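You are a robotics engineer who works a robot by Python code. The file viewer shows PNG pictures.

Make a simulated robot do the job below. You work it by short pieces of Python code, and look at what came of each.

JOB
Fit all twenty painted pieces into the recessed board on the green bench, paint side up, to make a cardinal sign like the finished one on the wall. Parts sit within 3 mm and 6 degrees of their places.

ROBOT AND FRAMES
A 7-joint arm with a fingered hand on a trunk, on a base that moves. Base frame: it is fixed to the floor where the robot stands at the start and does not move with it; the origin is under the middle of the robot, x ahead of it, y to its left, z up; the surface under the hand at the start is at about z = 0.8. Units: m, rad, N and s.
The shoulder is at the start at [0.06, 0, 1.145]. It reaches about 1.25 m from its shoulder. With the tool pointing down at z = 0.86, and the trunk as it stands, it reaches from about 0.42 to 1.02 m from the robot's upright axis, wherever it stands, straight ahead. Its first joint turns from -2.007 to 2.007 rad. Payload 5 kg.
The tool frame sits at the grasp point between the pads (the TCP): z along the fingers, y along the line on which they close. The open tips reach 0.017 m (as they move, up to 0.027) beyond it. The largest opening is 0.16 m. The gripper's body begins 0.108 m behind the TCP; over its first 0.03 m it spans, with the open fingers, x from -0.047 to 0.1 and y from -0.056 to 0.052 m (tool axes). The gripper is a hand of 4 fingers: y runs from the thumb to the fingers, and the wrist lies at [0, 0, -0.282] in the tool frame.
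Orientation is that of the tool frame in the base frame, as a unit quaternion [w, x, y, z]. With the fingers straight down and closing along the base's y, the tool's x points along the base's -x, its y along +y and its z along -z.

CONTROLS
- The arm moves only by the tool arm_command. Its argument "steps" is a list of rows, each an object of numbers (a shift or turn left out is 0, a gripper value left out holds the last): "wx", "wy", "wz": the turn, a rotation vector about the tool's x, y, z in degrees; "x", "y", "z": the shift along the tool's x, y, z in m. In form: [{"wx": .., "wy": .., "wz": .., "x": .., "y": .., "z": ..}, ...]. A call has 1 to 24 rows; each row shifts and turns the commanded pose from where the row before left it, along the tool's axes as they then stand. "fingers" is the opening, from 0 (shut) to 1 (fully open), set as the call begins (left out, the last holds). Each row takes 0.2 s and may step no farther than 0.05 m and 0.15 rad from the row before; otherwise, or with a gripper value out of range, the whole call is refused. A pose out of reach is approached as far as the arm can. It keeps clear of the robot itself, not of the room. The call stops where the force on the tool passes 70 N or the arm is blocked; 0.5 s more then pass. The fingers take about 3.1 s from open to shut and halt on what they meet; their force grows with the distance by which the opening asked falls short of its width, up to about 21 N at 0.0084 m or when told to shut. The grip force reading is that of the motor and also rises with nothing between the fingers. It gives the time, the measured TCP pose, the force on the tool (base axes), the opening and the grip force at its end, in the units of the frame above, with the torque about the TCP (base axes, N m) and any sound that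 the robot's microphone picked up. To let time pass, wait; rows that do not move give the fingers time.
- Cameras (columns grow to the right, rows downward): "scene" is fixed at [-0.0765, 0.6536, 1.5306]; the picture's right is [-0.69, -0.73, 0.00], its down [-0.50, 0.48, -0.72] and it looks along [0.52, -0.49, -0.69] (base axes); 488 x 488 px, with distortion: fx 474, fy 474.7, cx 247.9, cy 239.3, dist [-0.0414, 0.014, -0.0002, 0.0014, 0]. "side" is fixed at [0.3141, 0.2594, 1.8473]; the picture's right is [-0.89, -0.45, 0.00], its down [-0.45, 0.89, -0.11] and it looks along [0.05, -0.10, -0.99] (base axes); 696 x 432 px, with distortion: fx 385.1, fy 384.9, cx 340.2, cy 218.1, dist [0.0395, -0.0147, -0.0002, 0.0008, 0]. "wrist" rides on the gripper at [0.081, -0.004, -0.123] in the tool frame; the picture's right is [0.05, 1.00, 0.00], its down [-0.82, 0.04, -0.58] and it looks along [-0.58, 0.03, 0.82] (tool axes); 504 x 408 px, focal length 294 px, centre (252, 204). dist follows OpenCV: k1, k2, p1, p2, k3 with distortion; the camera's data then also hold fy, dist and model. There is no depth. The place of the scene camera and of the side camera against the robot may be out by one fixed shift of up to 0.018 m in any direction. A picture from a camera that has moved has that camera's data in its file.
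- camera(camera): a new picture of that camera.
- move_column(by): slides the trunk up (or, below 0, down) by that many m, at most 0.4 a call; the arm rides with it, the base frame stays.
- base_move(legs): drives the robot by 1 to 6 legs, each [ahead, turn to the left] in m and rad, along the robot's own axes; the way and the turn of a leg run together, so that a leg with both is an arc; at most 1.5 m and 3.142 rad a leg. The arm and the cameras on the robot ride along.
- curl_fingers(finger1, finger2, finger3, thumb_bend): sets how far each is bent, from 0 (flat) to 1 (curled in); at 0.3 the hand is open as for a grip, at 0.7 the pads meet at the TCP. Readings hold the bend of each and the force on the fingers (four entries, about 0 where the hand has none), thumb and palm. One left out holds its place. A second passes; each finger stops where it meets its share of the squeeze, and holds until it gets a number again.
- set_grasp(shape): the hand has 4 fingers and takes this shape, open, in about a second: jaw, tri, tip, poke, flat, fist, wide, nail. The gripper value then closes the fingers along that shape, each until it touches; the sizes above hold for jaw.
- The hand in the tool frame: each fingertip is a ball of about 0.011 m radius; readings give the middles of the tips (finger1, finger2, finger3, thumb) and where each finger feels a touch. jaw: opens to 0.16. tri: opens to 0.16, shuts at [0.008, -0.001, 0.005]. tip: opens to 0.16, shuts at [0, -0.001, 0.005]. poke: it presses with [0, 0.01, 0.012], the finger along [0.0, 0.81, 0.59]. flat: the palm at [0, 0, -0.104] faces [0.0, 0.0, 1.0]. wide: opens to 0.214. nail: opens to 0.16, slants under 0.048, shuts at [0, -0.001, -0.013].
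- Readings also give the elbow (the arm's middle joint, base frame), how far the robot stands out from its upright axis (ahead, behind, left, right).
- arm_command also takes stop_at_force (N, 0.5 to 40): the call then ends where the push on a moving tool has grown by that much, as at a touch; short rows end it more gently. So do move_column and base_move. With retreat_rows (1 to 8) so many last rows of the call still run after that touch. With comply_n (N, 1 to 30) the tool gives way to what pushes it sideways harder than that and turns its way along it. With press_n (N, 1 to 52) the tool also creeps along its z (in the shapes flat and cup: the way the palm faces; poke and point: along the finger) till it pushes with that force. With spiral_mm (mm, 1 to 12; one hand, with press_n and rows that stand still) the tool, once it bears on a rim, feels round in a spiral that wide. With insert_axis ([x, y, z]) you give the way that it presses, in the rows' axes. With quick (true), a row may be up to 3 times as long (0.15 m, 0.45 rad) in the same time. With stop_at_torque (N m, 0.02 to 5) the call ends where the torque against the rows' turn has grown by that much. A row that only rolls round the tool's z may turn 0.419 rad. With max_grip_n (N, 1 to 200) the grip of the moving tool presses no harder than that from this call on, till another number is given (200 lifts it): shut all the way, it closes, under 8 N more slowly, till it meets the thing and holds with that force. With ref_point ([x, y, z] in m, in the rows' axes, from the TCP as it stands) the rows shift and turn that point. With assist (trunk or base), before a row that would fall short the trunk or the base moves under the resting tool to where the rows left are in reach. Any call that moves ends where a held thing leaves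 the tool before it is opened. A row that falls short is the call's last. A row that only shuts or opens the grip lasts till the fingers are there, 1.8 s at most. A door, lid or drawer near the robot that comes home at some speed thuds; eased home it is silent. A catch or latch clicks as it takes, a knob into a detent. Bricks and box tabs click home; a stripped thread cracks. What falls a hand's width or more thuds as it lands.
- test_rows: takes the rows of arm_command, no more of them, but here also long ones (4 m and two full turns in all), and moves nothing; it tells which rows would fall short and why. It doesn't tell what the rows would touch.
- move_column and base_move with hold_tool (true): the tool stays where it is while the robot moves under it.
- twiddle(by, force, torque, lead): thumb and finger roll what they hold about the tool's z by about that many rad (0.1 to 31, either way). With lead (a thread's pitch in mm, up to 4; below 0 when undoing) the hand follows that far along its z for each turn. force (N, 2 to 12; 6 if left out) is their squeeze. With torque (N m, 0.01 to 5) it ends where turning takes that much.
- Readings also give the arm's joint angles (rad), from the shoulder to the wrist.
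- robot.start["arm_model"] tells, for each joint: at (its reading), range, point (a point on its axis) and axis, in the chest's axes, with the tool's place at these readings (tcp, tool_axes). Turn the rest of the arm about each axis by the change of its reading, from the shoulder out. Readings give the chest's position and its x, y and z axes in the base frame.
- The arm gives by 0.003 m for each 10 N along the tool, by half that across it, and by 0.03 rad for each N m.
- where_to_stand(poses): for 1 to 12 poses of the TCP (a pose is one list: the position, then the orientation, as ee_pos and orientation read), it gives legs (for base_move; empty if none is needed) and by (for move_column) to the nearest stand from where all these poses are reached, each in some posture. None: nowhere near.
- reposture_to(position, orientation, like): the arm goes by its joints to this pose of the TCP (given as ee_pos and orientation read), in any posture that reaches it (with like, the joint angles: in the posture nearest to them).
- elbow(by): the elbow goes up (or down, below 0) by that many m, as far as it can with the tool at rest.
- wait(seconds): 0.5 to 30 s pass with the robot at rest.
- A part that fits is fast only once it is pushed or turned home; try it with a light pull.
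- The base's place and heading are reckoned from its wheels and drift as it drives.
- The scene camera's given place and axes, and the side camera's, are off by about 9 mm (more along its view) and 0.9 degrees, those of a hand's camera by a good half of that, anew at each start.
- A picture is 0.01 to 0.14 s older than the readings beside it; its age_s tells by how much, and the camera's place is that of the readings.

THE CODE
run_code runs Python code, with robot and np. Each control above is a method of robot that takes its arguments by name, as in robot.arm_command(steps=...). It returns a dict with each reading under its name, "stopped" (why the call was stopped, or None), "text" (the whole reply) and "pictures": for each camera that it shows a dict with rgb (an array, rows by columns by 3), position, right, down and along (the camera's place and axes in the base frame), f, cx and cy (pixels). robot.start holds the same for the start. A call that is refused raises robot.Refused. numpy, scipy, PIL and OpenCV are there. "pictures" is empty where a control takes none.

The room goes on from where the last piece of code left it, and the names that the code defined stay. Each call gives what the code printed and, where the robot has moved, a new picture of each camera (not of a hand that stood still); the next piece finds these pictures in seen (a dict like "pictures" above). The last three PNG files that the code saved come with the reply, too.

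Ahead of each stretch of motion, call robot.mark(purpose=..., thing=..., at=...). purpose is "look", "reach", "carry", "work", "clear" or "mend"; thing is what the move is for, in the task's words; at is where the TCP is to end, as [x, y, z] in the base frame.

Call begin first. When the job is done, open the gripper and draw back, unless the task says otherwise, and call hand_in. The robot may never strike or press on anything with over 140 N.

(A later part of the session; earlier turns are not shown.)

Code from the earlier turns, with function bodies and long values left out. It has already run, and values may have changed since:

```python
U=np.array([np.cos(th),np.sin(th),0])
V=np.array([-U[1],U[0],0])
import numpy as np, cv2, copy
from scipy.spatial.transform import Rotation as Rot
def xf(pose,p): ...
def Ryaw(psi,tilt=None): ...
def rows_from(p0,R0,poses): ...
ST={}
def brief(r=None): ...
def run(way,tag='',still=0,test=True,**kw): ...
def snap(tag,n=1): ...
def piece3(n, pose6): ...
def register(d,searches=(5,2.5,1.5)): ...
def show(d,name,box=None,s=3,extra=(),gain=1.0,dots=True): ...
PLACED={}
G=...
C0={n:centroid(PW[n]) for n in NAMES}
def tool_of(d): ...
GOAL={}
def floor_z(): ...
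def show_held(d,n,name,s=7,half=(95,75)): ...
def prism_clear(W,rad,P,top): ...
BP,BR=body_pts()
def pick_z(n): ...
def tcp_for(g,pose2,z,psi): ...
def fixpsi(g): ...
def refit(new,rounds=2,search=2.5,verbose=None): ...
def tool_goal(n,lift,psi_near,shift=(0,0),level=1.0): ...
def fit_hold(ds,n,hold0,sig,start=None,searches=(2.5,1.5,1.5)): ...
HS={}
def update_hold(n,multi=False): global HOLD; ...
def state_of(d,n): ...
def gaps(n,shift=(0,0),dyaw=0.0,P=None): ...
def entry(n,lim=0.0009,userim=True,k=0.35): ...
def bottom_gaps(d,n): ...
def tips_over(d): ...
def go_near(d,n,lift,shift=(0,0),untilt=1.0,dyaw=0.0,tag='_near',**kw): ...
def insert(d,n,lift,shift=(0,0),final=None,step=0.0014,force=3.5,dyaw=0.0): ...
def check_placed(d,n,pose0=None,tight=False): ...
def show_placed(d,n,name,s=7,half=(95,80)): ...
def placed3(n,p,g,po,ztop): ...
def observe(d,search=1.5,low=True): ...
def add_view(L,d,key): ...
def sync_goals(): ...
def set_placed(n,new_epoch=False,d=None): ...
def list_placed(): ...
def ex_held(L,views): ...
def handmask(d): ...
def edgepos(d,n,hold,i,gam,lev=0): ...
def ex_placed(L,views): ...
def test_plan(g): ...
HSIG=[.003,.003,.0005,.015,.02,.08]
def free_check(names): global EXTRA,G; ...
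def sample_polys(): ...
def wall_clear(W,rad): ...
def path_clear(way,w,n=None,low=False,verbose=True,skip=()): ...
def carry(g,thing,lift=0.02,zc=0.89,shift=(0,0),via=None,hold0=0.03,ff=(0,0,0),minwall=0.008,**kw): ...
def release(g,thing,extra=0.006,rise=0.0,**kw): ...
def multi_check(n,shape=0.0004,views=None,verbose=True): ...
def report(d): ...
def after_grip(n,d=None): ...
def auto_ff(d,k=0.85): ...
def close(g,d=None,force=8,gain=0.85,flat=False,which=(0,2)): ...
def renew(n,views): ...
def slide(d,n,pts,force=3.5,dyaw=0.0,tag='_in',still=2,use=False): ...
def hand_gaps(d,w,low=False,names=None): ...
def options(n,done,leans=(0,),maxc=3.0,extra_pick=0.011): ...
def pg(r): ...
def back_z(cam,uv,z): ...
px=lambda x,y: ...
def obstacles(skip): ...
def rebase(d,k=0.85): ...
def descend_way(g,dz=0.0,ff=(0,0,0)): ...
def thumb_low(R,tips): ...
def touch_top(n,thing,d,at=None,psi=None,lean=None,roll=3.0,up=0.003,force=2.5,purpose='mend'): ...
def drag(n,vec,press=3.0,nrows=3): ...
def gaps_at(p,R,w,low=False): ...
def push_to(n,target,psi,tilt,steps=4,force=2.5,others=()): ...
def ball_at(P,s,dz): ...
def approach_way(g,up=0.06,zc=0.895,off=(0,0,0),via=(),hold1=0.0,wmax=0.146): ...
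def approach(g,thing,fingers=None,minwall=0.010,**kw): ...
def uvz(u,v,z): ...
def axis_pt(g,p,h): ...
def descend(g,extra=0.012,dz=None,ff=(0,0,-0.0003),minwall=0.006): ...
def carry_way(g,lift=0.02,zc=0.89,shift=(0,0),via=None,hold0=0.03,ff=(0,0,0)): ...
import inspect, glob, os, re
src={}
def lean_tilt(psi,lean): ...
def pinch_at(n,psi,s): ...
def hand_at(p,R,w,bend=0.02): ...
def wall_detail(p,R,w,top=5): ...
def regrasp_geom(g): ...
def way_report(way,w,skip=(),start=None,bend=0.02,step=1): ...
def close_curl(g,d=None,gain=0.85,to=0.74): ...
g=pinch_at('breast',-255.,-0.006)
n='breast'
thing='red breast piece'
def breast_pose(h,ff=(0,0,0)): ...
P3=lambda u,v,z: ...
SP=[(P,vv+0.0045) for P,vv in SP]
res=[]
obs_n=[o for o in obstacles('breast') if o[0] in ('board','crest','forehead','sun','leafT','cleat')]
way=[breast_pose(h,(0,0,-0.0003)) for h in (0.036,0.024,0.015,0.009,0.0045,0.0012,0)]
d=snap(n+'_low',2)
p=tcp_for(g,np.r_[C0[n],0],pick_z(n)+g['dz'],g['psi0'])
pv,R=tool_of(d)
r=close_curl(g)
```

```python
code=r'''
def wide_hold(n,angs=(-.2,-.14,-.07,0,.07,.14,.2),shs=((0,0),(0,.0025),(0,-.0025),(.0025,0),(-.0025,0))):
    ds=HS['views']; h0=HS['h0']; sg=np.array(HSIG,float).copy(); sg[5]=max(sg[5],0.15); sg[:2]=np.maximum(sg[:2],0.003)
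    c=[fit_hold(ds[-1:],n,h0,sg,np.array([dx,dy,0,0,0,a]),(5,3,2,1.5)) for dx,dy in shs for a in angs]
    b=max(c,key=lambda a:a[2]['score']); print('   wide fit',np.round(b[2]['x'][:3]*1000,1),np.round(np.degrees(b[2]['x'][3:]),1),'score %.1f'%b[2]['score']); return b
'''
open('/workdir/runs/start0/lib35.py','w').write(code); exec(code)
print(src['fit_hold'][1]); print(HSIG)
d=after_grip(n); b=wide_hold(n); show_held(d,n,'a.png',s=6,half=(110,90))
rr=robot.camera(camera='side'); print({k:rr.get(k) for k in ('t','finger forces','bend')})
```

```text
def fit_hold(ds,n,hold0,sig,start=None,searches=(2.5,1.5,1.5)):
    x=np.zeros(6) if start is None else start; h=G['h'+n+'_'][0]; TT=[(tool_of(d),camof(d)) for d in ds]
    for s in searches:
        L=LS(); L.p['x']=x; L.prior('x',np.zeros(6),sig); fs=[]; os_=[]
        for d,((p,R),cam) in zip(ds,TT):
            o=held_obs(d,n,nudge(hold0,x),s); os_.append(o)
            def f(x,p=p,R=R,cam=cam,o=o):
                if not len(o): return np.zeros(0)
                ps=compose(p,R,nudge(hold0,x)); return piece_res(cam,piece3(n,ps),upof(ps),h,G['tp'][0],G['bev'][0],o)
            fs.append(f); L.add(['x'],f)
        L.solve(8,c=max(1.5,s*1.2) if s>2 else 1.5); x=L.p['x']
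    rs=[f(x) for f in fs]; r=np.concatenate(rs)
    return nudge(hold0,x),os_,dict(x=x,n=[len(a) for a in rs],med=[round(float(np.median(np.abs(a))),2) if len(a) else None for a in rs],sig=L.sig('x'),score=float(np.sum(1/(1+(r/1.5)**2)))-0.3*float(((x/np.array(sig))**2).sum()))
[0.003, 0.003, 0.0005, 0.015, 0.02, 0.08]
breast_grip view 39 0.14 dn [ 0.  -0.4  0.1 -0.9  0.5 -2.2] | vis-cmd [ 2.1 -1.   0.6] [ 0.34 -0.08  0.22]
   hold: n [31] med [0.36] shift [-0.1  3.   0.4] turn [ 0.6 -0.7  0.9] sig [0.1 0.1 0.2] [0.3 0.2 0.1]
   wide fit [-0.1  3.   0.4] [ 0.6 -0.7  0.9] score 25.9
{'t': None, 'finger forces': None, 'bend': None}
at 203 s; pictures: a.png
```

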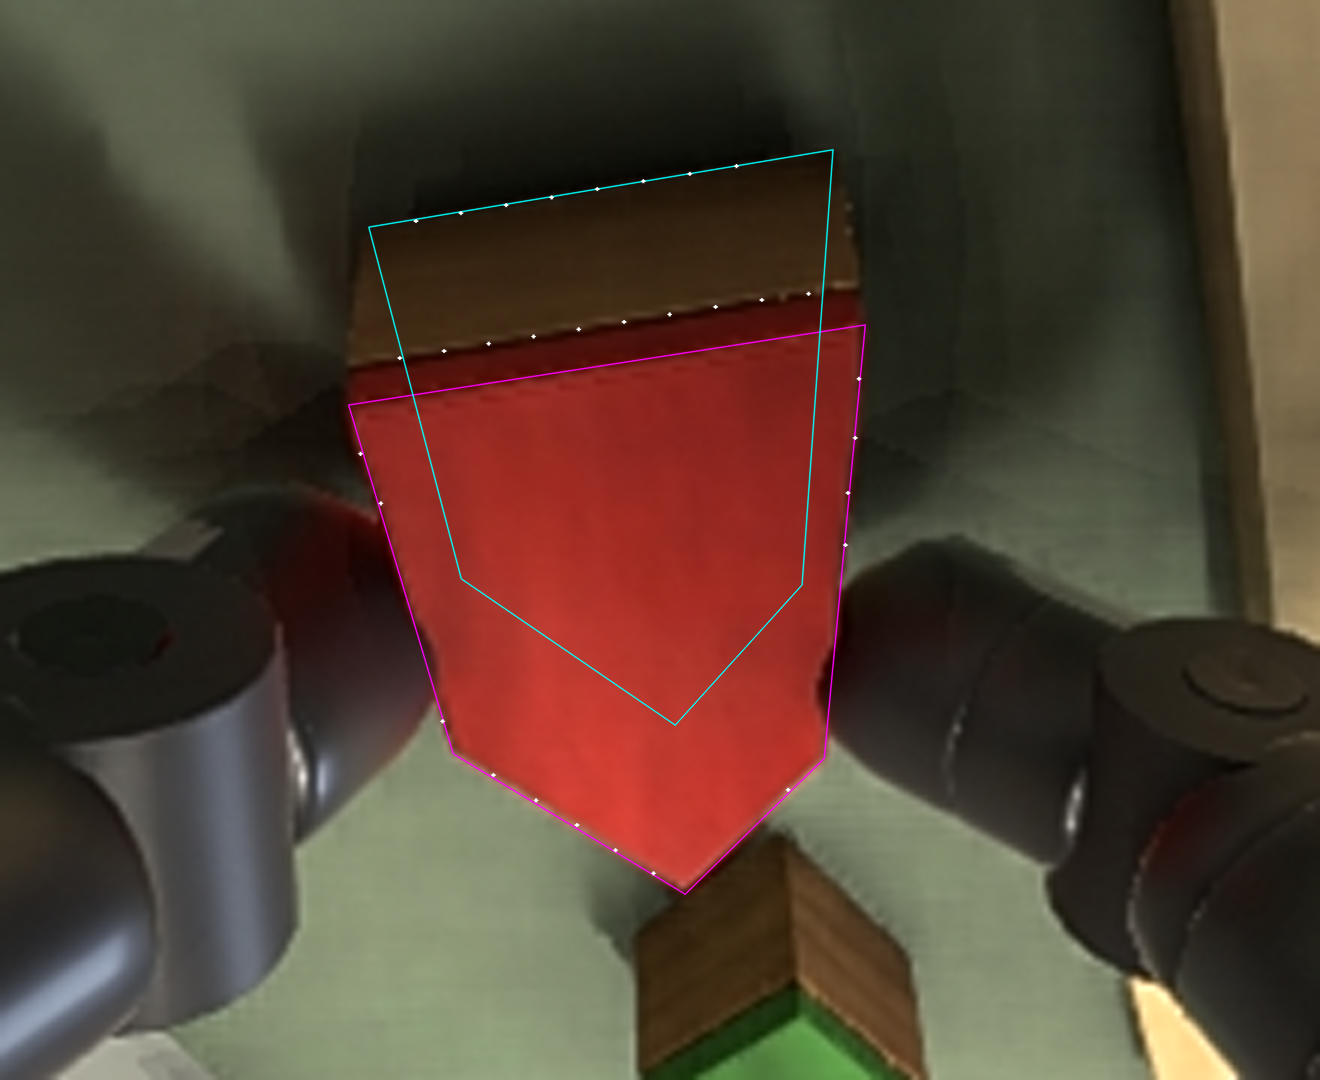

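```python
sh=entry(n,lim=0.0015,k=0.25); g['prof']=((0,0.005,0.010,0.015,0.03,0.06),(0,0.002,0.005,0.009,0.018,0.03))
p_,way=carry_way(g,0.0255,0.885,sh,None,0.05); way_report(way,g['w'])
pg_,psg,tlg=tool_goal(n,0.0005,g['psi1'],(0,0)); print(psg); way_report([(pg_,psg,tlg)],g['w']+0.006,start=way[-1])
print(robot.test_rows(steps=rows_from(ST['cp'],ST['cR'],[(p,Ryaw(a,t)) for p,a,t in way+[(pg_,psg,tlg)]]))['text'])
```

```text
entry shift [-0.8  1.3] {'rim': 2.18, 'belly1': 2.64} at goal {'rim': 0.68, 'belly1': 2.32}
   1 [0.0979 0.6892 0.8301] -255 {'wall': (7.4, ''), 'finger': (8.7, 'board'), 'thumb': (58.7, 'leafT'), 'idle': (6.7, 'sun')}
   2 [0.1009 0.6812 0.8408] -255 {'wall': (6.1, ''), 'finger': (11.3, 'board'), 'thumb': (59.0, 'leafT'), 'idle': (11.7, 'crest')}
   3 [0.1076 0.6659 0.8651] -255 {'wall': (7.2, ''), 'finger': (16.3, 'crest'), 'thumb': (56.8, 'board'), 'idle': (25.6, 'crest')}
   4 [0.1121 0.6551 0.8794] -262 {'wall': (14.9, ''), 'finger': (26.4, 'crest'), 'thumb': (57.2, 'board'), 'idle': (47.7, 'sun')}
   5 [0.1153 0.6389 0.8846] -270 {'wall': (29.7, ''), 'finger': (32.2, 'crest'), 'thumb': (54.6, 'board'), 'idle': (55.5, 'wingM')}
   6 [0.1177 0.6216 0.885 ] -277 {'wall': (52.8, ''), 'finger': (33.4, 'crest'), 'thumb': (50.8, 'board'), 'idle': (53.5, 'wingM')}
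   7 [0.1201 0.6042 0.885 ] -285 {'wall': (103.9, ''), 'finger': (33.4, 'crest'), 'thumb': (41.9, 'crest'), 'idle': (53.4, 'wingM')}
   8 [0.1224 0.5869 0.885 ] -293 {'wall': (129.7, ''), 'finger': (33.3, 'crest'), 'thumb': (34.8, 'crest'), 'idle': (53.8, 'wingM')}
   9 [0.1247 0.5695 0.885 ] -300 {'wall': (152.5, ''), 'finger': (33.6, 'crest'), 'thumb': (33.1, 'forehead'), 'idle': (54.3, 'wingM')}
   10 [0.1271 0.5522 0.885 ] -308 {'wall': (175.0, ''), 'finger': (37.1, 'forehead'), 'thumb': (33.1, 'forehead'), 'idle': (55.0, 'wingM')}
   11 [0.1294 0.5348 0.885 ] -315 {'wall': (198.1, ''), 'finger': (42.9, 'forehead'), 'thumb': (34.0, 'forehead'), 'idle': (55.7, 'wingM')}
   12 [0.1317 0.5175 0.8846] -323 {'wall': (217.9, ''), 'finger': (49.9, 'wingM'), 'thumb': (42.2, 'forehead'), 'idle': (56.3, 'wingM')}
   13 [0.1335 0.5043 0.8802] -329 {'wall': (219.1, ''), 'finger': (42.5, 'wingM'), 'thumb': (43.4, 'belly1'), 'idle': (53.0, 'wingM')}
   14 [0.1342 0.4991 0.867 ] -329 {'wall': (221.1, ''), 'finger': (30.6, 'wingM'), 'thumb': (30.5, 'belly1'), 'idle': (39.6, 'wingM')}
   15 [0.1342 0.4991 0.864 ] -329 {'wall': (224.9, ''), 'finger': (28.3, 'wingM'), 'thumb': (28.5, 'belly1'), 'idle': (37.0, 'wingM')}
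   16 [0.1342 0.4991 0.863 ] -329 {'wall': (224.9, ''), 'finger': (27.5, 'wingM'), 'thumb': (27.8, 'belly1'), 'idle': (36.1, 'wingM')}
-329.0856983825804
   1 [0.1357 0.4989 0.838 ] -329 {'wall': (225.0, ''), 'finger': (4.8, 'board'), 'thumb': (3.6, 'board'), 'idle': (16.3, 'wingM')}
every row is in reach
fingertips at the last pose, as now bent (base frame): [[0.381, 0.299, 0.849], [0.46, 0.234, 0.833], [0.431, 0.327, 0.865], [0.488, 0.188, 0.832]]
at 203 s; pictures: scene, wrist, side
```

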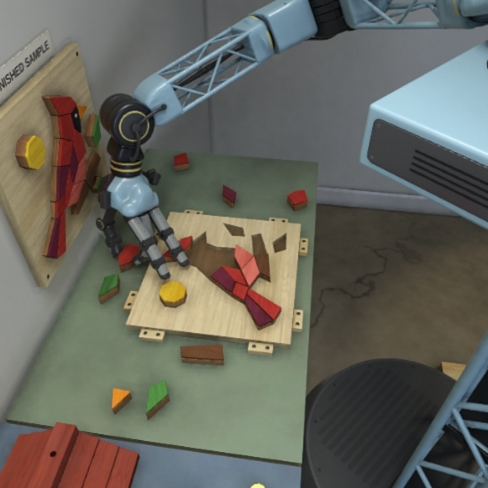

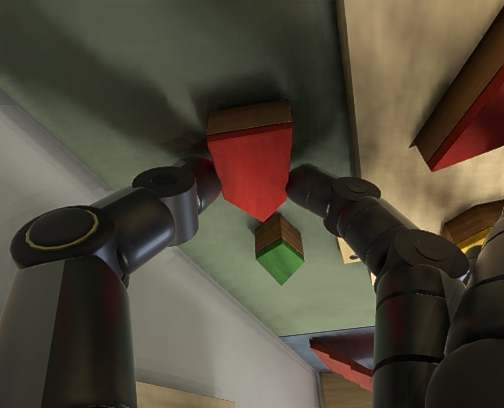

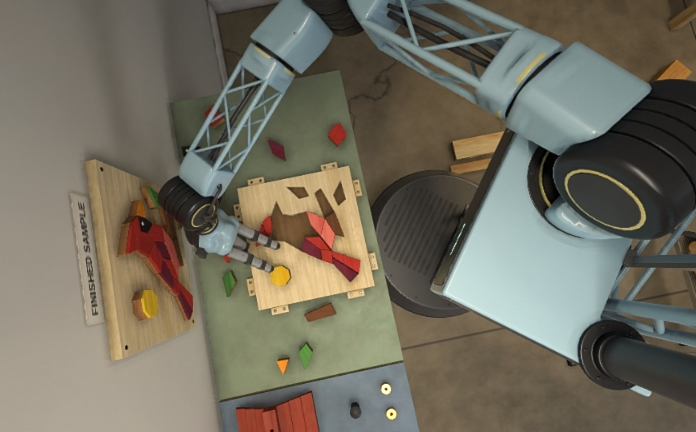

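```python
sh=np.array([-0.0005,0.0009]); print({m:round(float(v*1000),2) for m,v in gaps(n,sh).items()})
d=carry(g,thing,lift=0.0255,zc=0.885,shift=sh,hold0=0.05,minwall=0.005); L=refit([d],rounds=1); update_hold(n); state_of(d,n); bottom_gaps(d,n); show_held(d,n,'a.png',s=6,half=(110,90))
```

```text
{'rim': 1.69, 'belly1': 2.58}
   path of 16 rows, opening 34: fingers-wall 9 (row 1), body-wall 6 (row 2), things 12.3 (board, row 2)
t 206.6 p [0.4728, 0.2101, 0.8636] yaw 31.6 err mm [0.2 0.7 0.6] deg [ 0.   -0.05  0.35] F [0.9, 0.0, 0.6] w 0.1403 ff [0.0, 4.0, 0.1, 0.0, 3.9, 0.1] tips [0.0001 0.0278 0.0062] [-0.0004 -0.0257  0.0043] q7 2.793  
    touch [None, [-0.0007, 0.0189, 0.0055], None, [0.0017, -0.0146, 0.005]]
   bend [0.0, 0.61, 0.02, 0.64]
breast_hover view 162 0.62 dn [ 0.6 -0.3 -0.8  0.1 -2.3  1.1] | vis-cmd [-0.2  0.1  0.2] [-0.11  0.09  0.31]
   last picture alone: n [25] med [0.28] shift [ 0.05  0.28 -0.17] turn [ 0.  -0.5  0.4]
   hold: n [31, 26] med [0.33, 0.44] shift [-0.1  3.1  0.5] turn [ 0.5 -1.   0.9] sig [0.1 0.  0.2] [0.3 0.1 0.1]
   OFF mm [-0.77  1.21] yaw 0.31 tilt [ 0.2 -0. ] height 25.7 | view sig [0.09 0.07 0.04]
he [ 0.0005  0.0036  0.0035  0.0028  0.004  -0.0012] [0.0001 0.0002 0.0002 0.0004 0.0005 0.0005]
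zt [0.8009] zb [0.8173] dep [0.006] tp [0.0046] bias [0.1298]
breast_hover [ 0.5 -0.3 -0.8 -0.1 -1.8  0.8] 167 0.39
gaps [0.0007] [0.0001] worst shape [(1.0, 'bird'), (1.0, 'cheek'), (1.0, 'tailM'), (1.1, 'wingR')]
   hold: n [31, 26] med [0.33, 0.43] shift [-0.1  3.2  0.6] turn [ 0.5 -1.   1. ] sig [0.1 0.  0.2] [0.3 0.1 0.1]
   OFF mm [-0.74  1.18] yaw 0.30 tilt [ 0.1 -0.1] height 25.6 | view sig [0.09 0.07 0.04]
   gaps of the bottom {'rim': 2.07, 'belly1': 2.67}
at 207 s; pictures: scene, wrist, side, a.png
```

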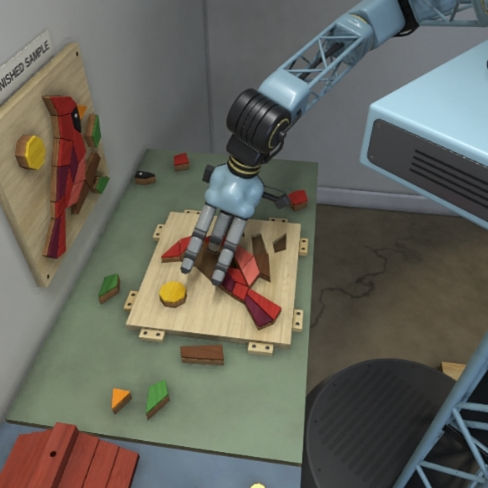

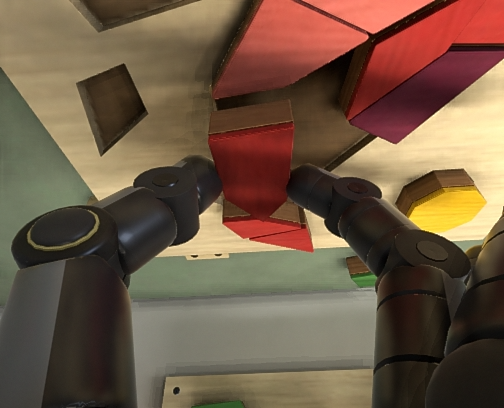

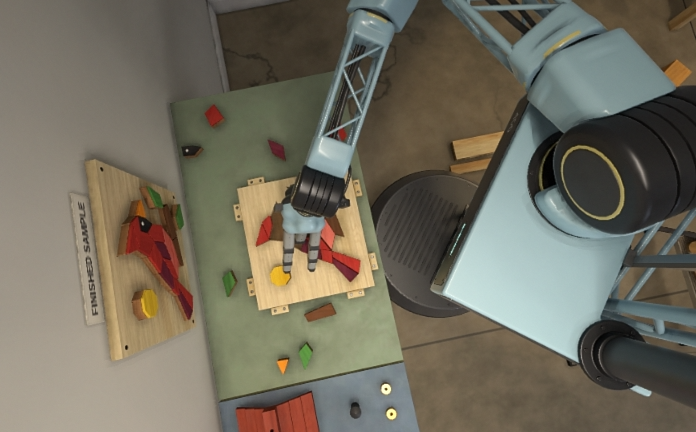

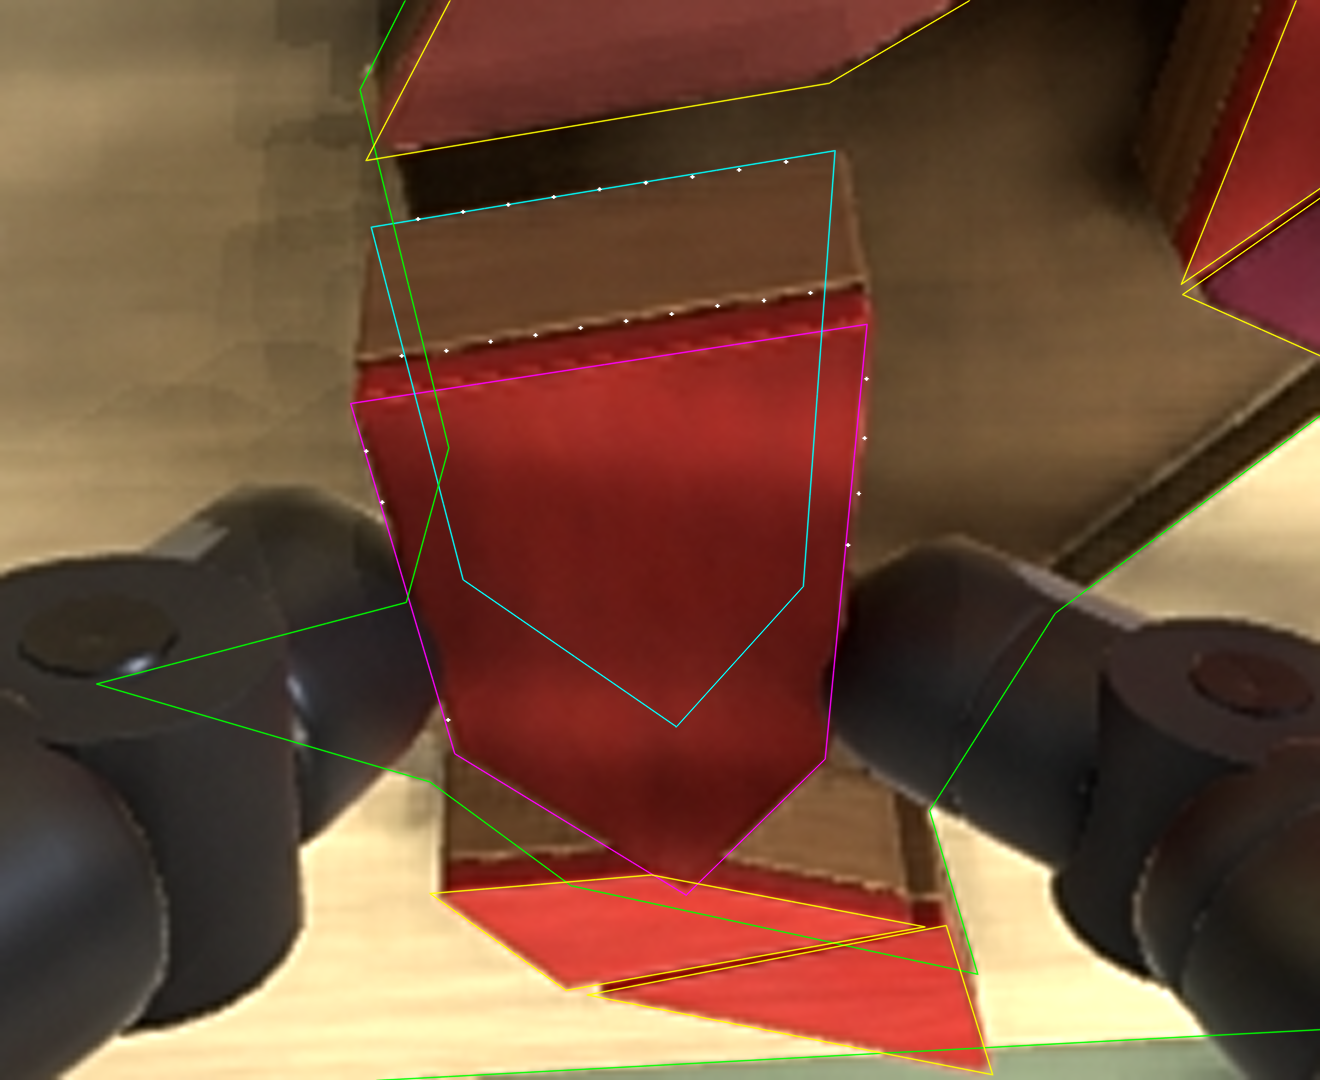

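```python
d=go_near(d,n,0.003,(-0.0006,0.0006),untilt=0.5,stop_at_force=4); show_held(d,n,'a.png',s=6,half=(110,90))
print({m:round(float(v*1000),2) for m,v in gaps(n,(-0.0003,-0.0005)).items()})
```

```text
t 208.2 p [0.4743, 0.2098, 0.8403] yaw 31.2 err mm [ 1.5  0.9 -0.1] deg [-0.04  0.03  0.29] F [-0.5, 0.3, -0.3] w 0.1403 ff [0.0, 4.0, 0.0, 0.0, 3.8, 0.1] tips [0.0001 0.0278 0.0062] [-0.0004 -0.0257  0.0043] q7 2.82  
    touch [None, [-0.0007, 0.0186, 0.0059], None, [0.0017, -0.0155, 0.0051]]
breast_near view 183 0.71 dn [ 0.1 -0.2  1.1  2.9  0.2  2.4] | vis-cmd [0.9 0.5 0.2] [-0.08  0.18  0.15]
   last picture alone: n [21] med [0.42] shift [ 0.12  0.39 -0.16] turn [0.1 0.2 0.4]
   hold: n [31, 25, 22] med [0.49, 0.51, 1.0] shift [0.  3.3 0.3] turn [ 0.4 -0.8  1. ] sig [0.1 0.  0.1] [0.2 0.1 0.1]
   OFF mm [0.19 1.03] yaw -0.17 tilt [0.1 0.3] height 3.2 | view sig [0.06 0.05 0.04]
   gaps of the bottom {'rim': 1.31, 'belly1': 3.2}
   tips over the board (finger, thumb) [6.5, 4.5]
{'rim': 0.52, 'belly1': 1.84}
at 208 s; pictures: scene, wrist, side, a.png
```

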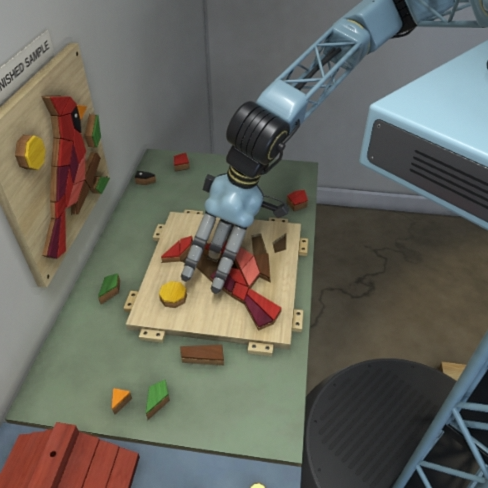

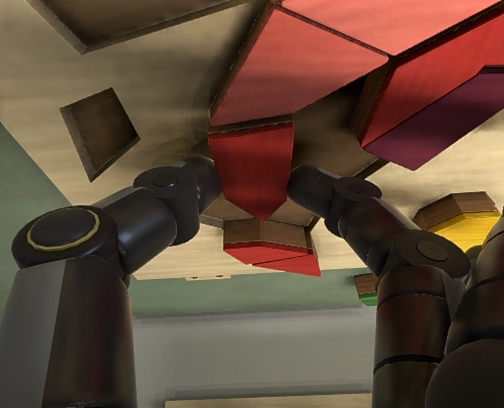

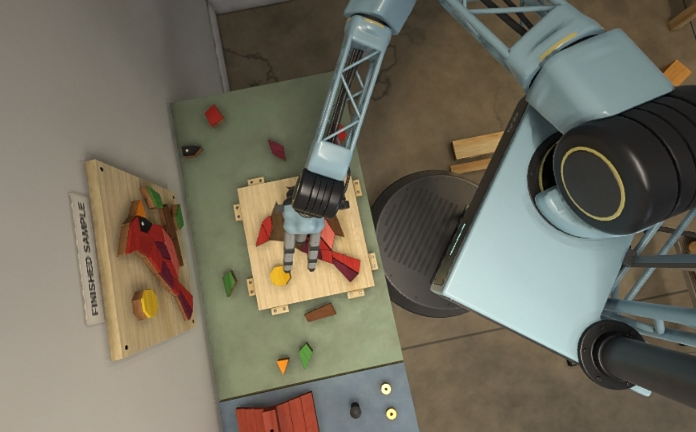

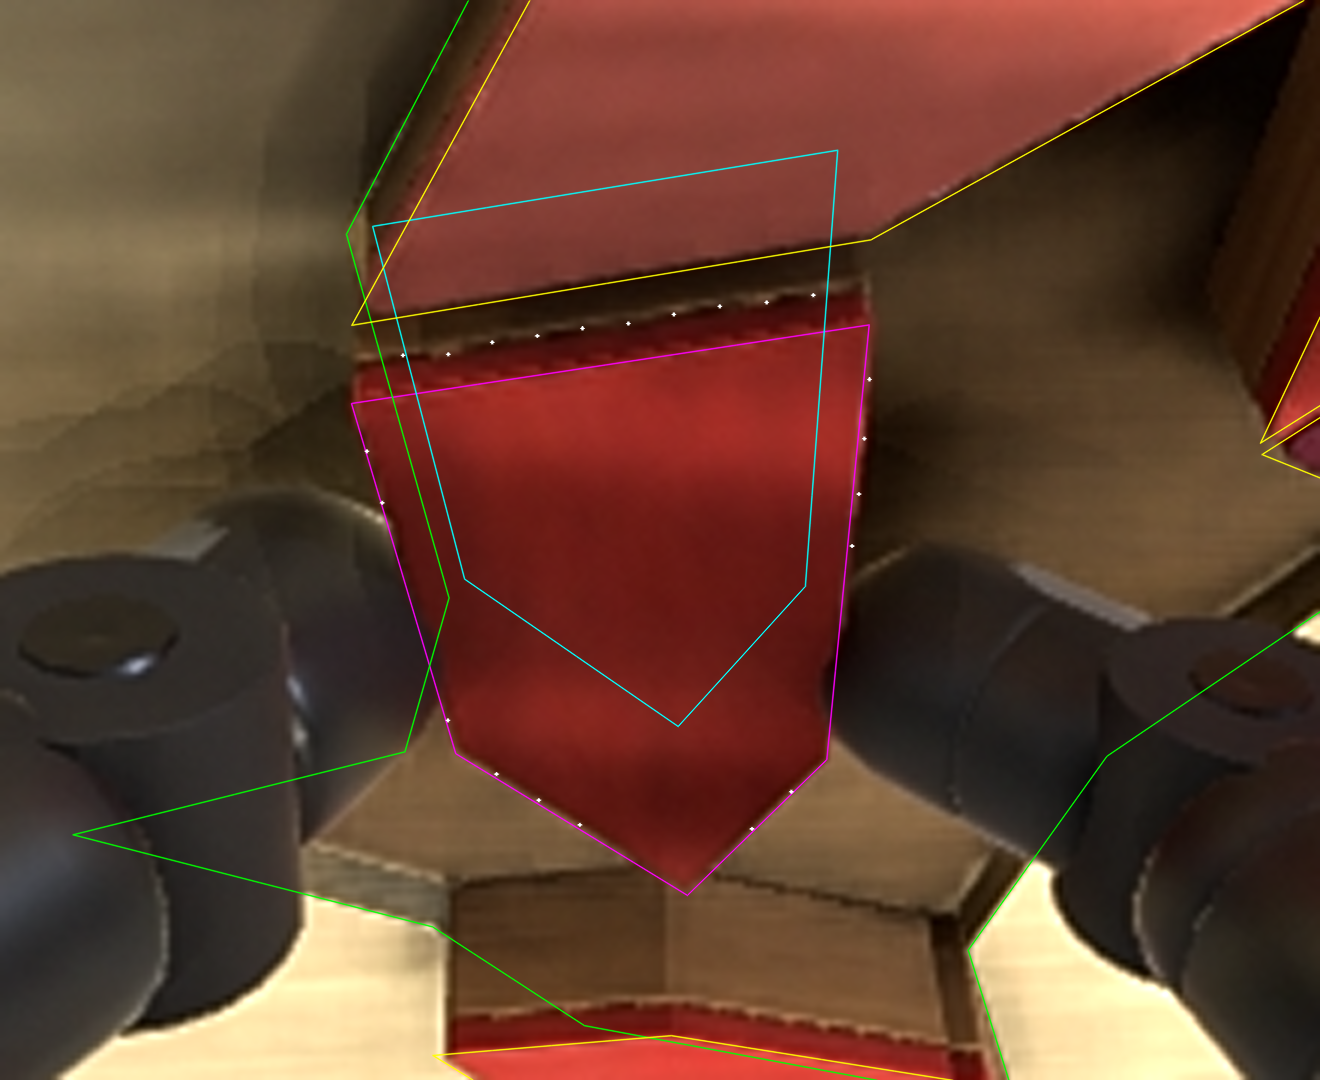

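```python
d=slide(d,n,[(-0.4,-0.4,1.6)],force=3.5,still=1,tag='_trim')
```

```text
t 208.8 p [0.473, 0.2079, 0.8394] yaw 31.2 err mm [0.8 0.5 0.6] deg [-0.01 -0.08  0.11] F [1.0, 1.3, 3.1] w 0.1403 ff [0.1, 4.2, 0.0, 0.1, 7.5, 0.0] tips [0.0001 0.0278 0.0062] [-0.0004 -0.0257  0.0043] q7 2.822  
    touch [None, [-0.0009, 0.0199, 0.0058], None, [0.0042, -0.0208, 0.0107]]
   mean force None
breast_trim view 184 0.75 dn [-0.7  1.8  0.1  2.4 -0.6 -1. ] | vis-cmd [1.  1.2 1.2] [-0.1   0.09  0.01]
   last picture alone: n [23] med [0.62] shift [ 0.08  0.35 -0.23] turn [0.1 0.5 0.4]
   OFF mm [-0.26  0.27] yaw -0.14 tilt [0.1 0.2] height 2.6 | view sig [0.06 0.05 0.04]
   gaps of the bottom {'rim': 1.04, 'belly1': 2.36}
   tips over the board (finger, thumb) [5.9, 4.0]
at 209 s; pictures: scene, wrist, side
```

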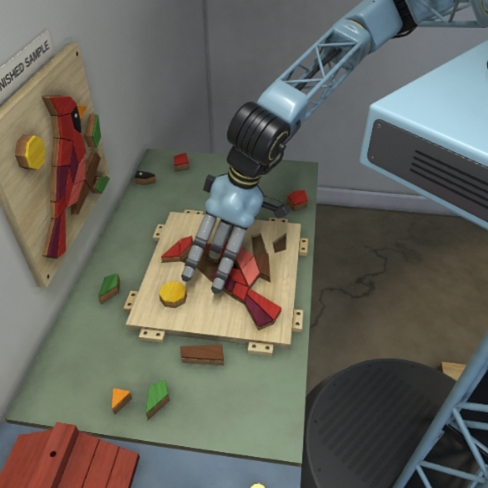

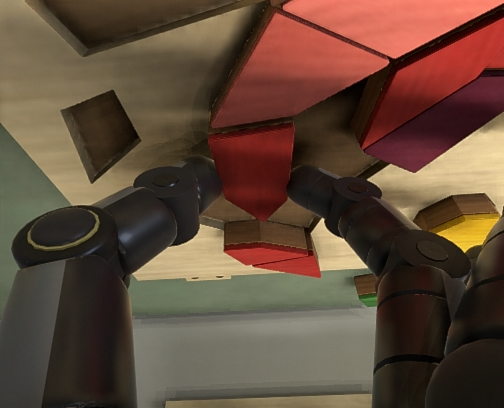

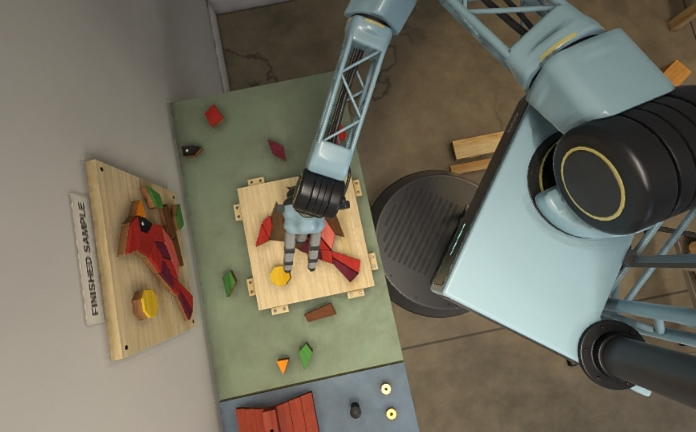

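```python
d=release(g,thing,extra=0.005,rise=0.0012); show_placed(d,n,'a.png',s=6,half=(110,90)); L=refit([d],rounds=1); list_placed()
keep,al=options('back',[],leans=(-14,-7,0,7,14),maxc=4.0)
for r in keep: pg(r)
print()
for r in al[:12]: pg(r)
```

```text
open to 0.0436
t 209.7 p [0.4729, 0.2079, 0.8394] yaw 31.2 err mm [ 0.7  0.5 -0.6] deg [-0.01 -0.08  0.11] F [0.6, 0.2, 0.1] w 0.0328 ff [0.0, 0.0, 0.0, 0.1, 0.8, 0.0] tips [-0.0001  0.0309  0.0057] [ 0.0003 -0.0267  0.0053] q7 2.822  
    touch [None, None, None, [0.0079, -0.0321, 0.0199]]
   bend [0.02, 0.6, 0.02, 0.64]
breast_free view 181 0.73 dn [-0.7  1.8  0.1  2.4 -0.7 -1. ] | vis-cmd [0.9 1.1 0. ] [-0.12  0.17 -0.03]
   free fit: n 23 med 0.45 off [-1.21  0.48] yaw -2.45 tilt [-0.5  0.2] height 0.7 sig [0.2 0.2 0.2] [0.5 0.3 0.1]
   flat fit: n 22 med 0.57 off [-0.62  1.1 ] yaw -2.56 sig [0.07 0.06]
   gaps {'rim': 1.39, 'belly1': 1.91}
he [ 0.0005  0.0036  0.0035  0.0028  0.0039 -0.0012] [0.0001 0.0002 0.0002 0.0004 0.0005 0.0005]
zt [0.8009] zb [0.8173] dep [0.006] tp [0.0046] bias [0.1224]
breast_free [-0.7  1.5  0.1  0.8 -0.5 -1.9] 203 0.44
gaps [0.0007] [0.0001] worst shape [(0.9, 'bird'), (1.0, 'cheek'), (1.0, 'tailM'), (1.1, 'wingR')]
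   belly2 [-0.48 -0.53] -0.53 {'rim': 0.1, 'branchL': 0.2, 'tailR': 2.6, 'rump': 2.2, 'belly1': 0.3, 'wingR': 3.4}
   branchL [-0.7   0.36] 0.13 {'rim': 0.3, 'belly2': 0.2, 'belly1': 0.7}
   rump [-0.36 -0.29] -0.62 {'rim': 0.7, 'tailM': 0.7, 'tailR': 1.2, 'belly2': 2.2, 'wingM': 1.8, 'wingR': -0.6}
   wingR [0.56 1.55] -0.87 {'rim': 3.2, 'rump': -0.6, 'belly2': 3.4, 'belly1': 3.7, 'wingM': -0.2}
   breast [-0.66  1.  ] -2.48 {'rim': 1.3, 'belly1': 2.0}
   forehead [ 0.16 -0.67] -1.56 {'rim': 0.3, 'crest': 0.3}
   crest [-0.66 -0.21] 0.11 {'rim': 0.3, 'forehead': 0.3}
   belly1 [-1.35 -0.47] 0.03 {'rim': 0.3, 'branchL': 0.7, 'belly2': 0.3, 'wingR': 3.7, 'breast': 2.0}
   tailR [-0.19 -0.4 ] -0.04 {'rim': 0.4, 'tailM': 2.5, 'rump': 1.2, 'belly2': 2.6}
   wingM [-0.21  0.3 ] 0.02 {'rim': 0.4, 'rump': 1.8, 'wingR': -0.2}
   tailM [0.01 0.73] 0.02 {'rim': 0.1, 'tailR': 2.5, 'rump': 0.7}
   sun [-0.09  0.19] -0.11 {'rim': 0.5}
   1.42 psi -216 -> -11 lean 0 a 9 com 2 w 36.6 vd 20 13 zs 3.6 {'pick_wall': 30, 'pick': 53, 'pick_hi': 91, 'pick_lo': 87, 'place_wall': 140, 'place_hi': 7, 'place_lo': -11}
   19.21 psi -39 -> -194 lean -14 a 14 com 3 w 36.8 vd 11 19 zs 3.6 {'pick_wall': -23, 'pick': 49, 'pick_hi': 11, 'pick_lo': 10, 'place_wall': 149, 'place_hi': 18, 'place_lo': 1}

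   1.42 psi -216 -> -11 lean 0 a 9 com 2 w 36.6 vd 20 13 zs 3.6 {'pick_wall': 30, 'pick': 53, 'pick_hi': 91, 'pick_lo': 87, 'place_wall': 140, 'place_hi': 7, 'place_lo': -11}
   1.53 psi -219 -> -14 lean 0 a 14 com 1 w 37.0 vd 17 13 zs 2.8 {'pick_wall': 30, 'pick': 54, 'pick_hi': 84, 'pick_lo': 81, 'place_wall': 136, 'place_hi': 7, 'place_lo': -12}
   1.56 psi -216 -> -11 lean -7 a 9 com 2 w 36.6 vd 20 13 zs 3.6 {'pick_wall': 28, 'pick': 55, 'pick_hi': 95, 'pick_lo': 87, 'place_wall': 141, 'place_hi': 3, 'place_lo': -15}
   1.56 psi -216 -> -11 lean 7 a 9 com 2 w 36.6 vd 20 13 zs 3.6 {'pick_wall': 32, 'pick': 50, 'pick_hi': 88, 'pick_lo': 86, 'place_wall': 138, 'place_hi': 10, 'place_lo': -7}
   1.67 psi -219 -> -14 lean -7 a 14 com 1 w 37.0 vd 17 13 zs 2.8 {'pick_wall': 28, 'pick': 56, 'pick_hi': 87, 'pick_lo': 81, 'place_wall': 138, 'place_hi': 3, 'place_lo': -15}
   1.67 psi -219 -> -14 lean 7 a 14 com 1 w 37.0 vd 17 13 zs 2.8 {'pick_wall': 31, 'pick': 51, 'pick_hi': 81, 'pick_lo': 80, 'place_wall': 135, 'place_hi': 10, 'place_lo': -8}
   1.70 psi -216 -> -11 lean 14 a 9 com 2 w 36.6 vd 20 13 zs 3.6 {'pick_wall': 34, 'pick': 46, 'pick_hi': 83, 'pick_lo': 83, 'place_wall': 137, 'place_hi': 14, 'place_lo': -4}
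   1.81 psi -219 -> -14 lean 14 a 14 com 1 w 37.0 vd 17 13 zs 2.8 {'pick_wall': 33, 'pick': 48, 'pick_hi': 77, 'pick_lo': 78, 'place_wall': 134, 'place_hi': 13, 'place_lo': -5}
   2.17 psi -210 -> -5 lean 0 a 7 com 5 w 36.2 vd 21 13 zs 4.1 {'pick_wall': 31, 'pick': 50, 'pick_hi': 107, 'pick_lo': 100, 'place_wall': 148, 'place_hi': 9, 'place_lo': -10}
   2.31 psi -210 -> -5 lean -7 a 7 com 5 w 36.2 vd 21 13 zs 4.1 {'pick_wall': 29, 'pick': 53, 'pick_hi': 110, 'pick_lo': 100, 'place_wall': 150, 'place_hi': 6, 'place_lo': -14}
   2.31 psi -210 -> -5 lean 7 a 7 com 5 w 36.2 vd 21 13 zs 4.1 {'pick_wall': 34, 'pick': 48, 'pick_hi': 103, 'pick_lo': 98, 'place_wall': 147, 'place_hi': 11, 'place_lo': -7}
   2.45 psi -210 -> -5 lean -14 a 7 com 5 w 36.2 vd 21 13 zs 4.1 {'pick_wall': 20, 'pick': 55, 'pick_hi': 114, 'pick_lo': 101, 'place_wall': 153, 'place_hi': 3, 'place_lo': -17}
at 210 s; pictures: scene, wrist, side, a.png
```

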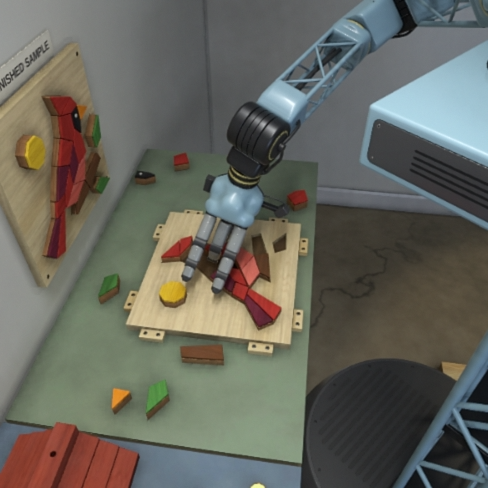

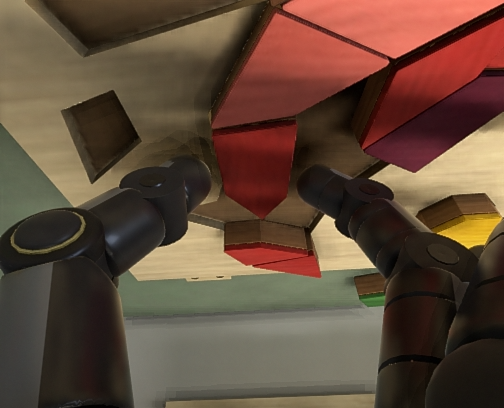

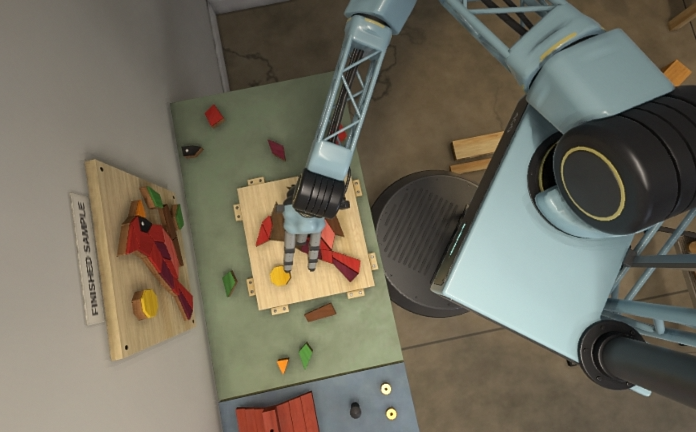

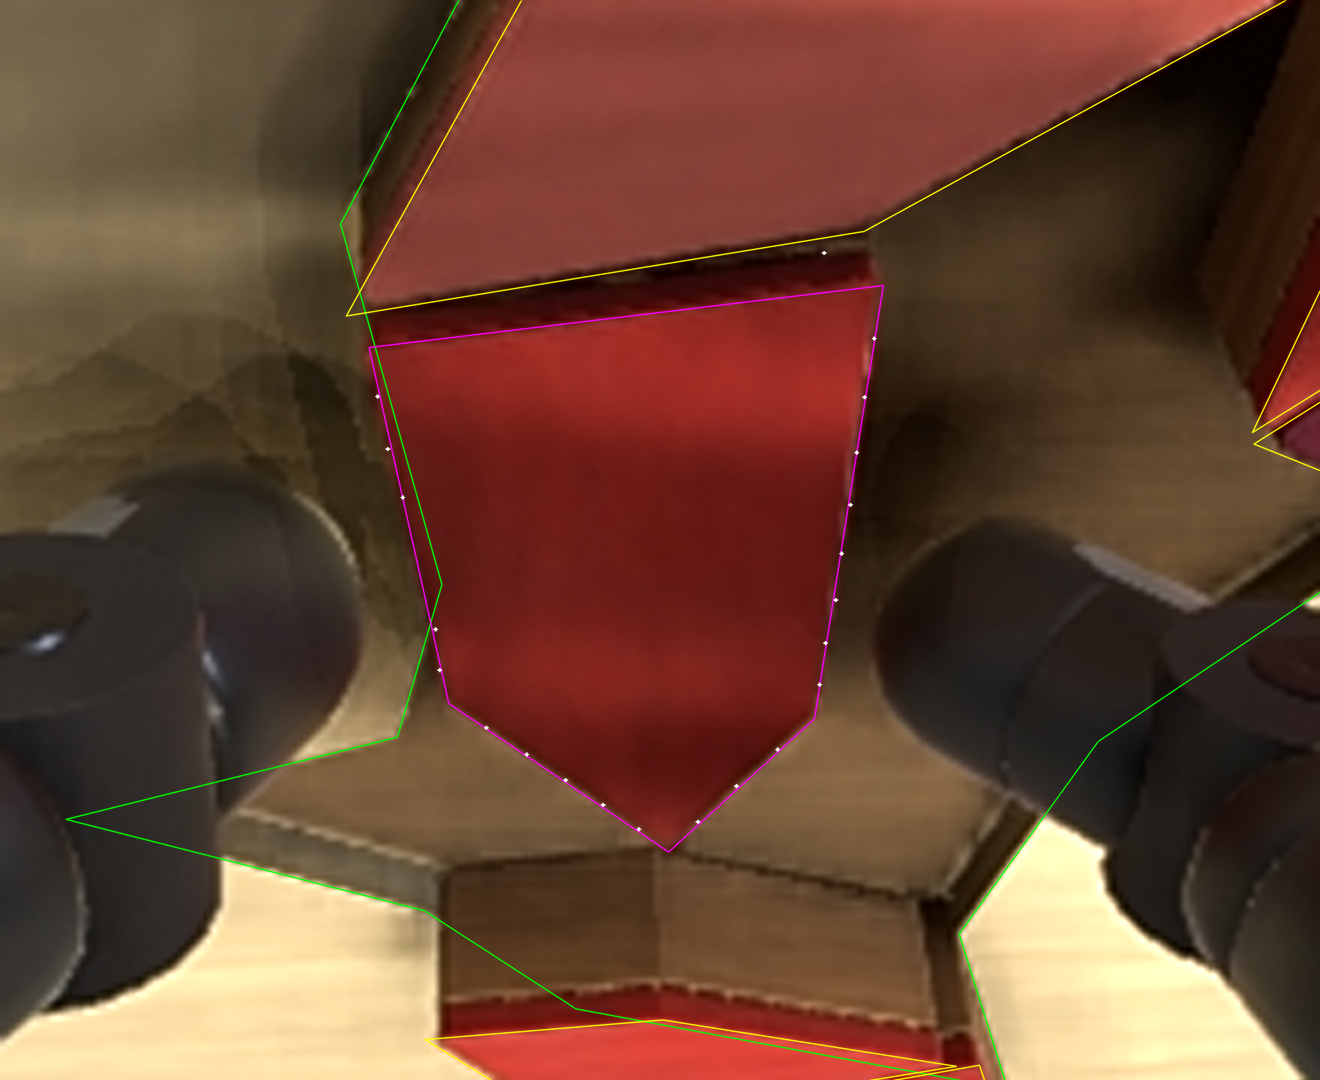

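```python
print('wingD slot now'); entry('wingD',lim=0.003,k=0.0); print('mask'); entry('mask',lim=0.002,k=0.0); print('back'); entry('back',lim=0.002,k=0.0)
Pn=piece3('breast',PLACED['breast'])[:,:2]; Pg=xf(GOAL['breast'],G['breast']-C0['breast'])
for a,b_ in zip(Pn,Pg): print(np.round([a@U[:2],a@V[:2]],4),np.round([(a-b_)@U[:2]*1000,(a-b_)@V[:2]*1000],2))
p,R=tool_of(d); tp=p+R@d['tips'][1]; tt=p+R@d['tips'][3]; print('finger',np.round([tp@U,tp@V,tp[2]-floor_z()],4),'thumb',np.round([tt@U,tt@V,tt[2]-floor_z()],4))
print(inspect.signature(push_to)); print(hand_gaps(d,0.04))
```

```text
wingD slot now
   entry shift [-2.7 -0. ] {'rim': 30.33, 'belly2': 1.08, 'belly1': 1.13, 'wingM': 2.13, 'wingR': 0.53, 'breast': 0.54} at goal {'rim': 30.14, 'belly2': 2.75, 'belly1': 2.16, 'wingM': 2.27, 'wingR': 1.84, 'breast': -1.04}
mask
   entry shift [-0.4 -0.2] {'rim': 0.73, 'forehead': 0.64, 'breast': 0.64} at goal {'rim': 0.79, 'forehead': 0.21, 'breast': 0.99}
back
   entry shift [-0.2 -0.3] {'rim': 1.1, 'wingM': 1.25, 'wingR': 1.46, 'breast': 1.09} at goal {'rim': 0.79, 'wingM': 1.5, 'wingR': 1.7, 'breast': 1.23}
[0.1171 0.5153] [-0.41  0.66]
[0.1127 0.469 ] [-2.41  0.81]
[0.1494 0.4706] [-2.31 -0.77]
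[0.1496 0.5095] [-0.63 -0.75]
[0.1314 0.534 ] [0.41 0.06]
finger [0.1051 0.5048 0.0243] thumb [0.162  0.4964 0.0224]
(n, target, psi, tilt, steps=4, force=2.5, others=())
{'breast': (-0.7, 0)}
at 210 s; pictures: none, as the robot has not moved
```

```python
rebase(d,1.0); c0=ST['cp'].copy(); ps=ST['psi']; R1=ST['cR']@Rot.from_euler('x',3,degrees=True).as_matrix()
t1=np.degrees(Rot.from_matrix(R1@Ryaw(ps).T).as_rotvec()); f=np.array([0,0.0318,0.006]); F0=c0+ST['cR']@f; print(np.round([F0@U,F0@V,F0[2]-floor_z()],4))
def at_f(u,v,h): return (uvz(u,v,floor_z()+h)-R1@f,ps,t1)
way=[at_f(0.1035,0.497,0.023),at_f(0.1040,0.4915,0.0228),at_f(0.1066,0.491,0.0228),at_f(0.1082,0.491,0.0228)]
way_report(way,0.0436)
for p_,_,_ in way: tt=p_+R1@np.array([0,-0.0345,0.004]); print(round((tt[2]-0.0137-G['zb'][0])*1000,1))
```

```text
[0.1042 0.5049 0.024 ]
   1 [0.1346 0.4906 0.8405] -329 {'wall': (226.4, ''), 'finger': (0.8, 'breast'), 'thumb': (6.1, 'board'), 'idle': (12.2, 'wingM')}
   2 [0.1351 0.4851 0.8403] -329 {'wall': (232.7, ''), 'finger': (-0.2, 'breast'), 'thumb': (7.3, 'breast'), 'idle': (9.1, 'wingM')}
   3 [0.1377 0.4846 0.8403] -329 {'wall': (236.9, ''), 'finger': (-2.8, 'breast'), 'thumb': (7.6, 'board'), 'idle': (7.2, 'wingM')}
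   4 [0.1393 0.4846 0.8403] -329 {'wall': (237.3, ''), 'finger': (-4.4, 'breast'), 'thumb': (7.6, 'board'), 'idle': (6.3, 'wingM')}
6.1
5.9
5.9
5.9
at 210 s; pictures: none, as the robot has not moved
```

```python
way=[at_f(0.1032,0.497,0.023),at_f(0.1036,0.4915,0.0228),at_f(0.1058,0.491,0.0228),at_f(0.1072,0.491,0.0228)]
way_report(way,0.0436,skip=('breast',))
o=path_clear(way,0.0436,'breast')
if min(a[3] for a in o)>0.002:
    robot.mark(purpose='mend',thing=thing,at=[float(v) for v in way[-1][0]])
    r=run(way,n+' push',still=1,stop_at_force=3); brief()
    d=snap(n+'_push',3); register(d,(4,2,1.5)); report(d); renew(n,[d]); show_placed(d,n,'a.png',s=6,half=(110,90))
    p,R=tool_of(d); tp=p+R@d['tips'][1]; print('finger',np.round([tp@U,tp@V,tp[2]-floor_z()],4))
```

```text
1 [0.1343 0.4906 0.8405] -329 {'wall': (226.4, ''), 'finger': (4.5, 'wingM'), 'thumb': (6.1, 'board'), 'idle': (12.5, 'wingM')}
   2 [0.1347 0.4851 0.8403] -329 {'wall': (232.7, ''), 'finger': (2.3, 'wingM'), 'thumb': (7.6, 'board'), 'idle': (9.4, 'wingM')}
   3 [0.1369 0.4846 0.8403] -329 {'wall': (236.9, ''), 'finger': (2.5, 'wingM'), 'thumb': (7.6, 'board'), 'idle': (7.7, 'wingM')}
   4 [0.1383 0.4846 0.8403] -329 {'wall': (237.3, ''), 'finger': (3.5, 'wingM'), 'thumb': (7.6, 'board'), 'idle': (6.9, 'wingM')}
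   path of 4 rows, opening 44: fingers-wall 228 (row 1), body-wall 244 (row 1), things 2.3 (wingM, row 2)
t 211.2 p [0.4636, 0.1977, 0.841] yaw 30.5 err mm [-0.1  0.2  0.7] deg [ 0.33 -0.22  0.17] F [0.2, -0.1, 0.0] w 0.0439 ff [0.1, 0.4, 0.0, 0.0, 0.0, 0.0] tips [0.0005 0.0324 0.0057] [-0.0004 -0.0347  0.0037] q7 2.864  
    touch [None, [-0.0012, 0.0236, 0.0067], None, None]
breast_push view 179 0.43 dn [ 0.3  0.5 -0.7  2.1 -2.  -0.7] | vis-cmd [ 0.4 -0.5  0.1] [ 0.23 -0.21  0.1 ]
   free fit: n 17 med 0.49 off [-0.44 -0.66] yaw -0.43 tilt [0.8 1.5] height 1.0 sig [0.6 0.4 0.3] [0.5 0.7 0.1]
   flat fit: n 18 med 0.48 off [ 0.85 -0.37] yaw -0.08 sig [0.1  0.08]
   gaps {'rim': -0.17, 'belly1': 2.93}
finger [0.1072 0.4905 0.0231]
at 211 s; pictures: scene, wrist, side, a.png
```

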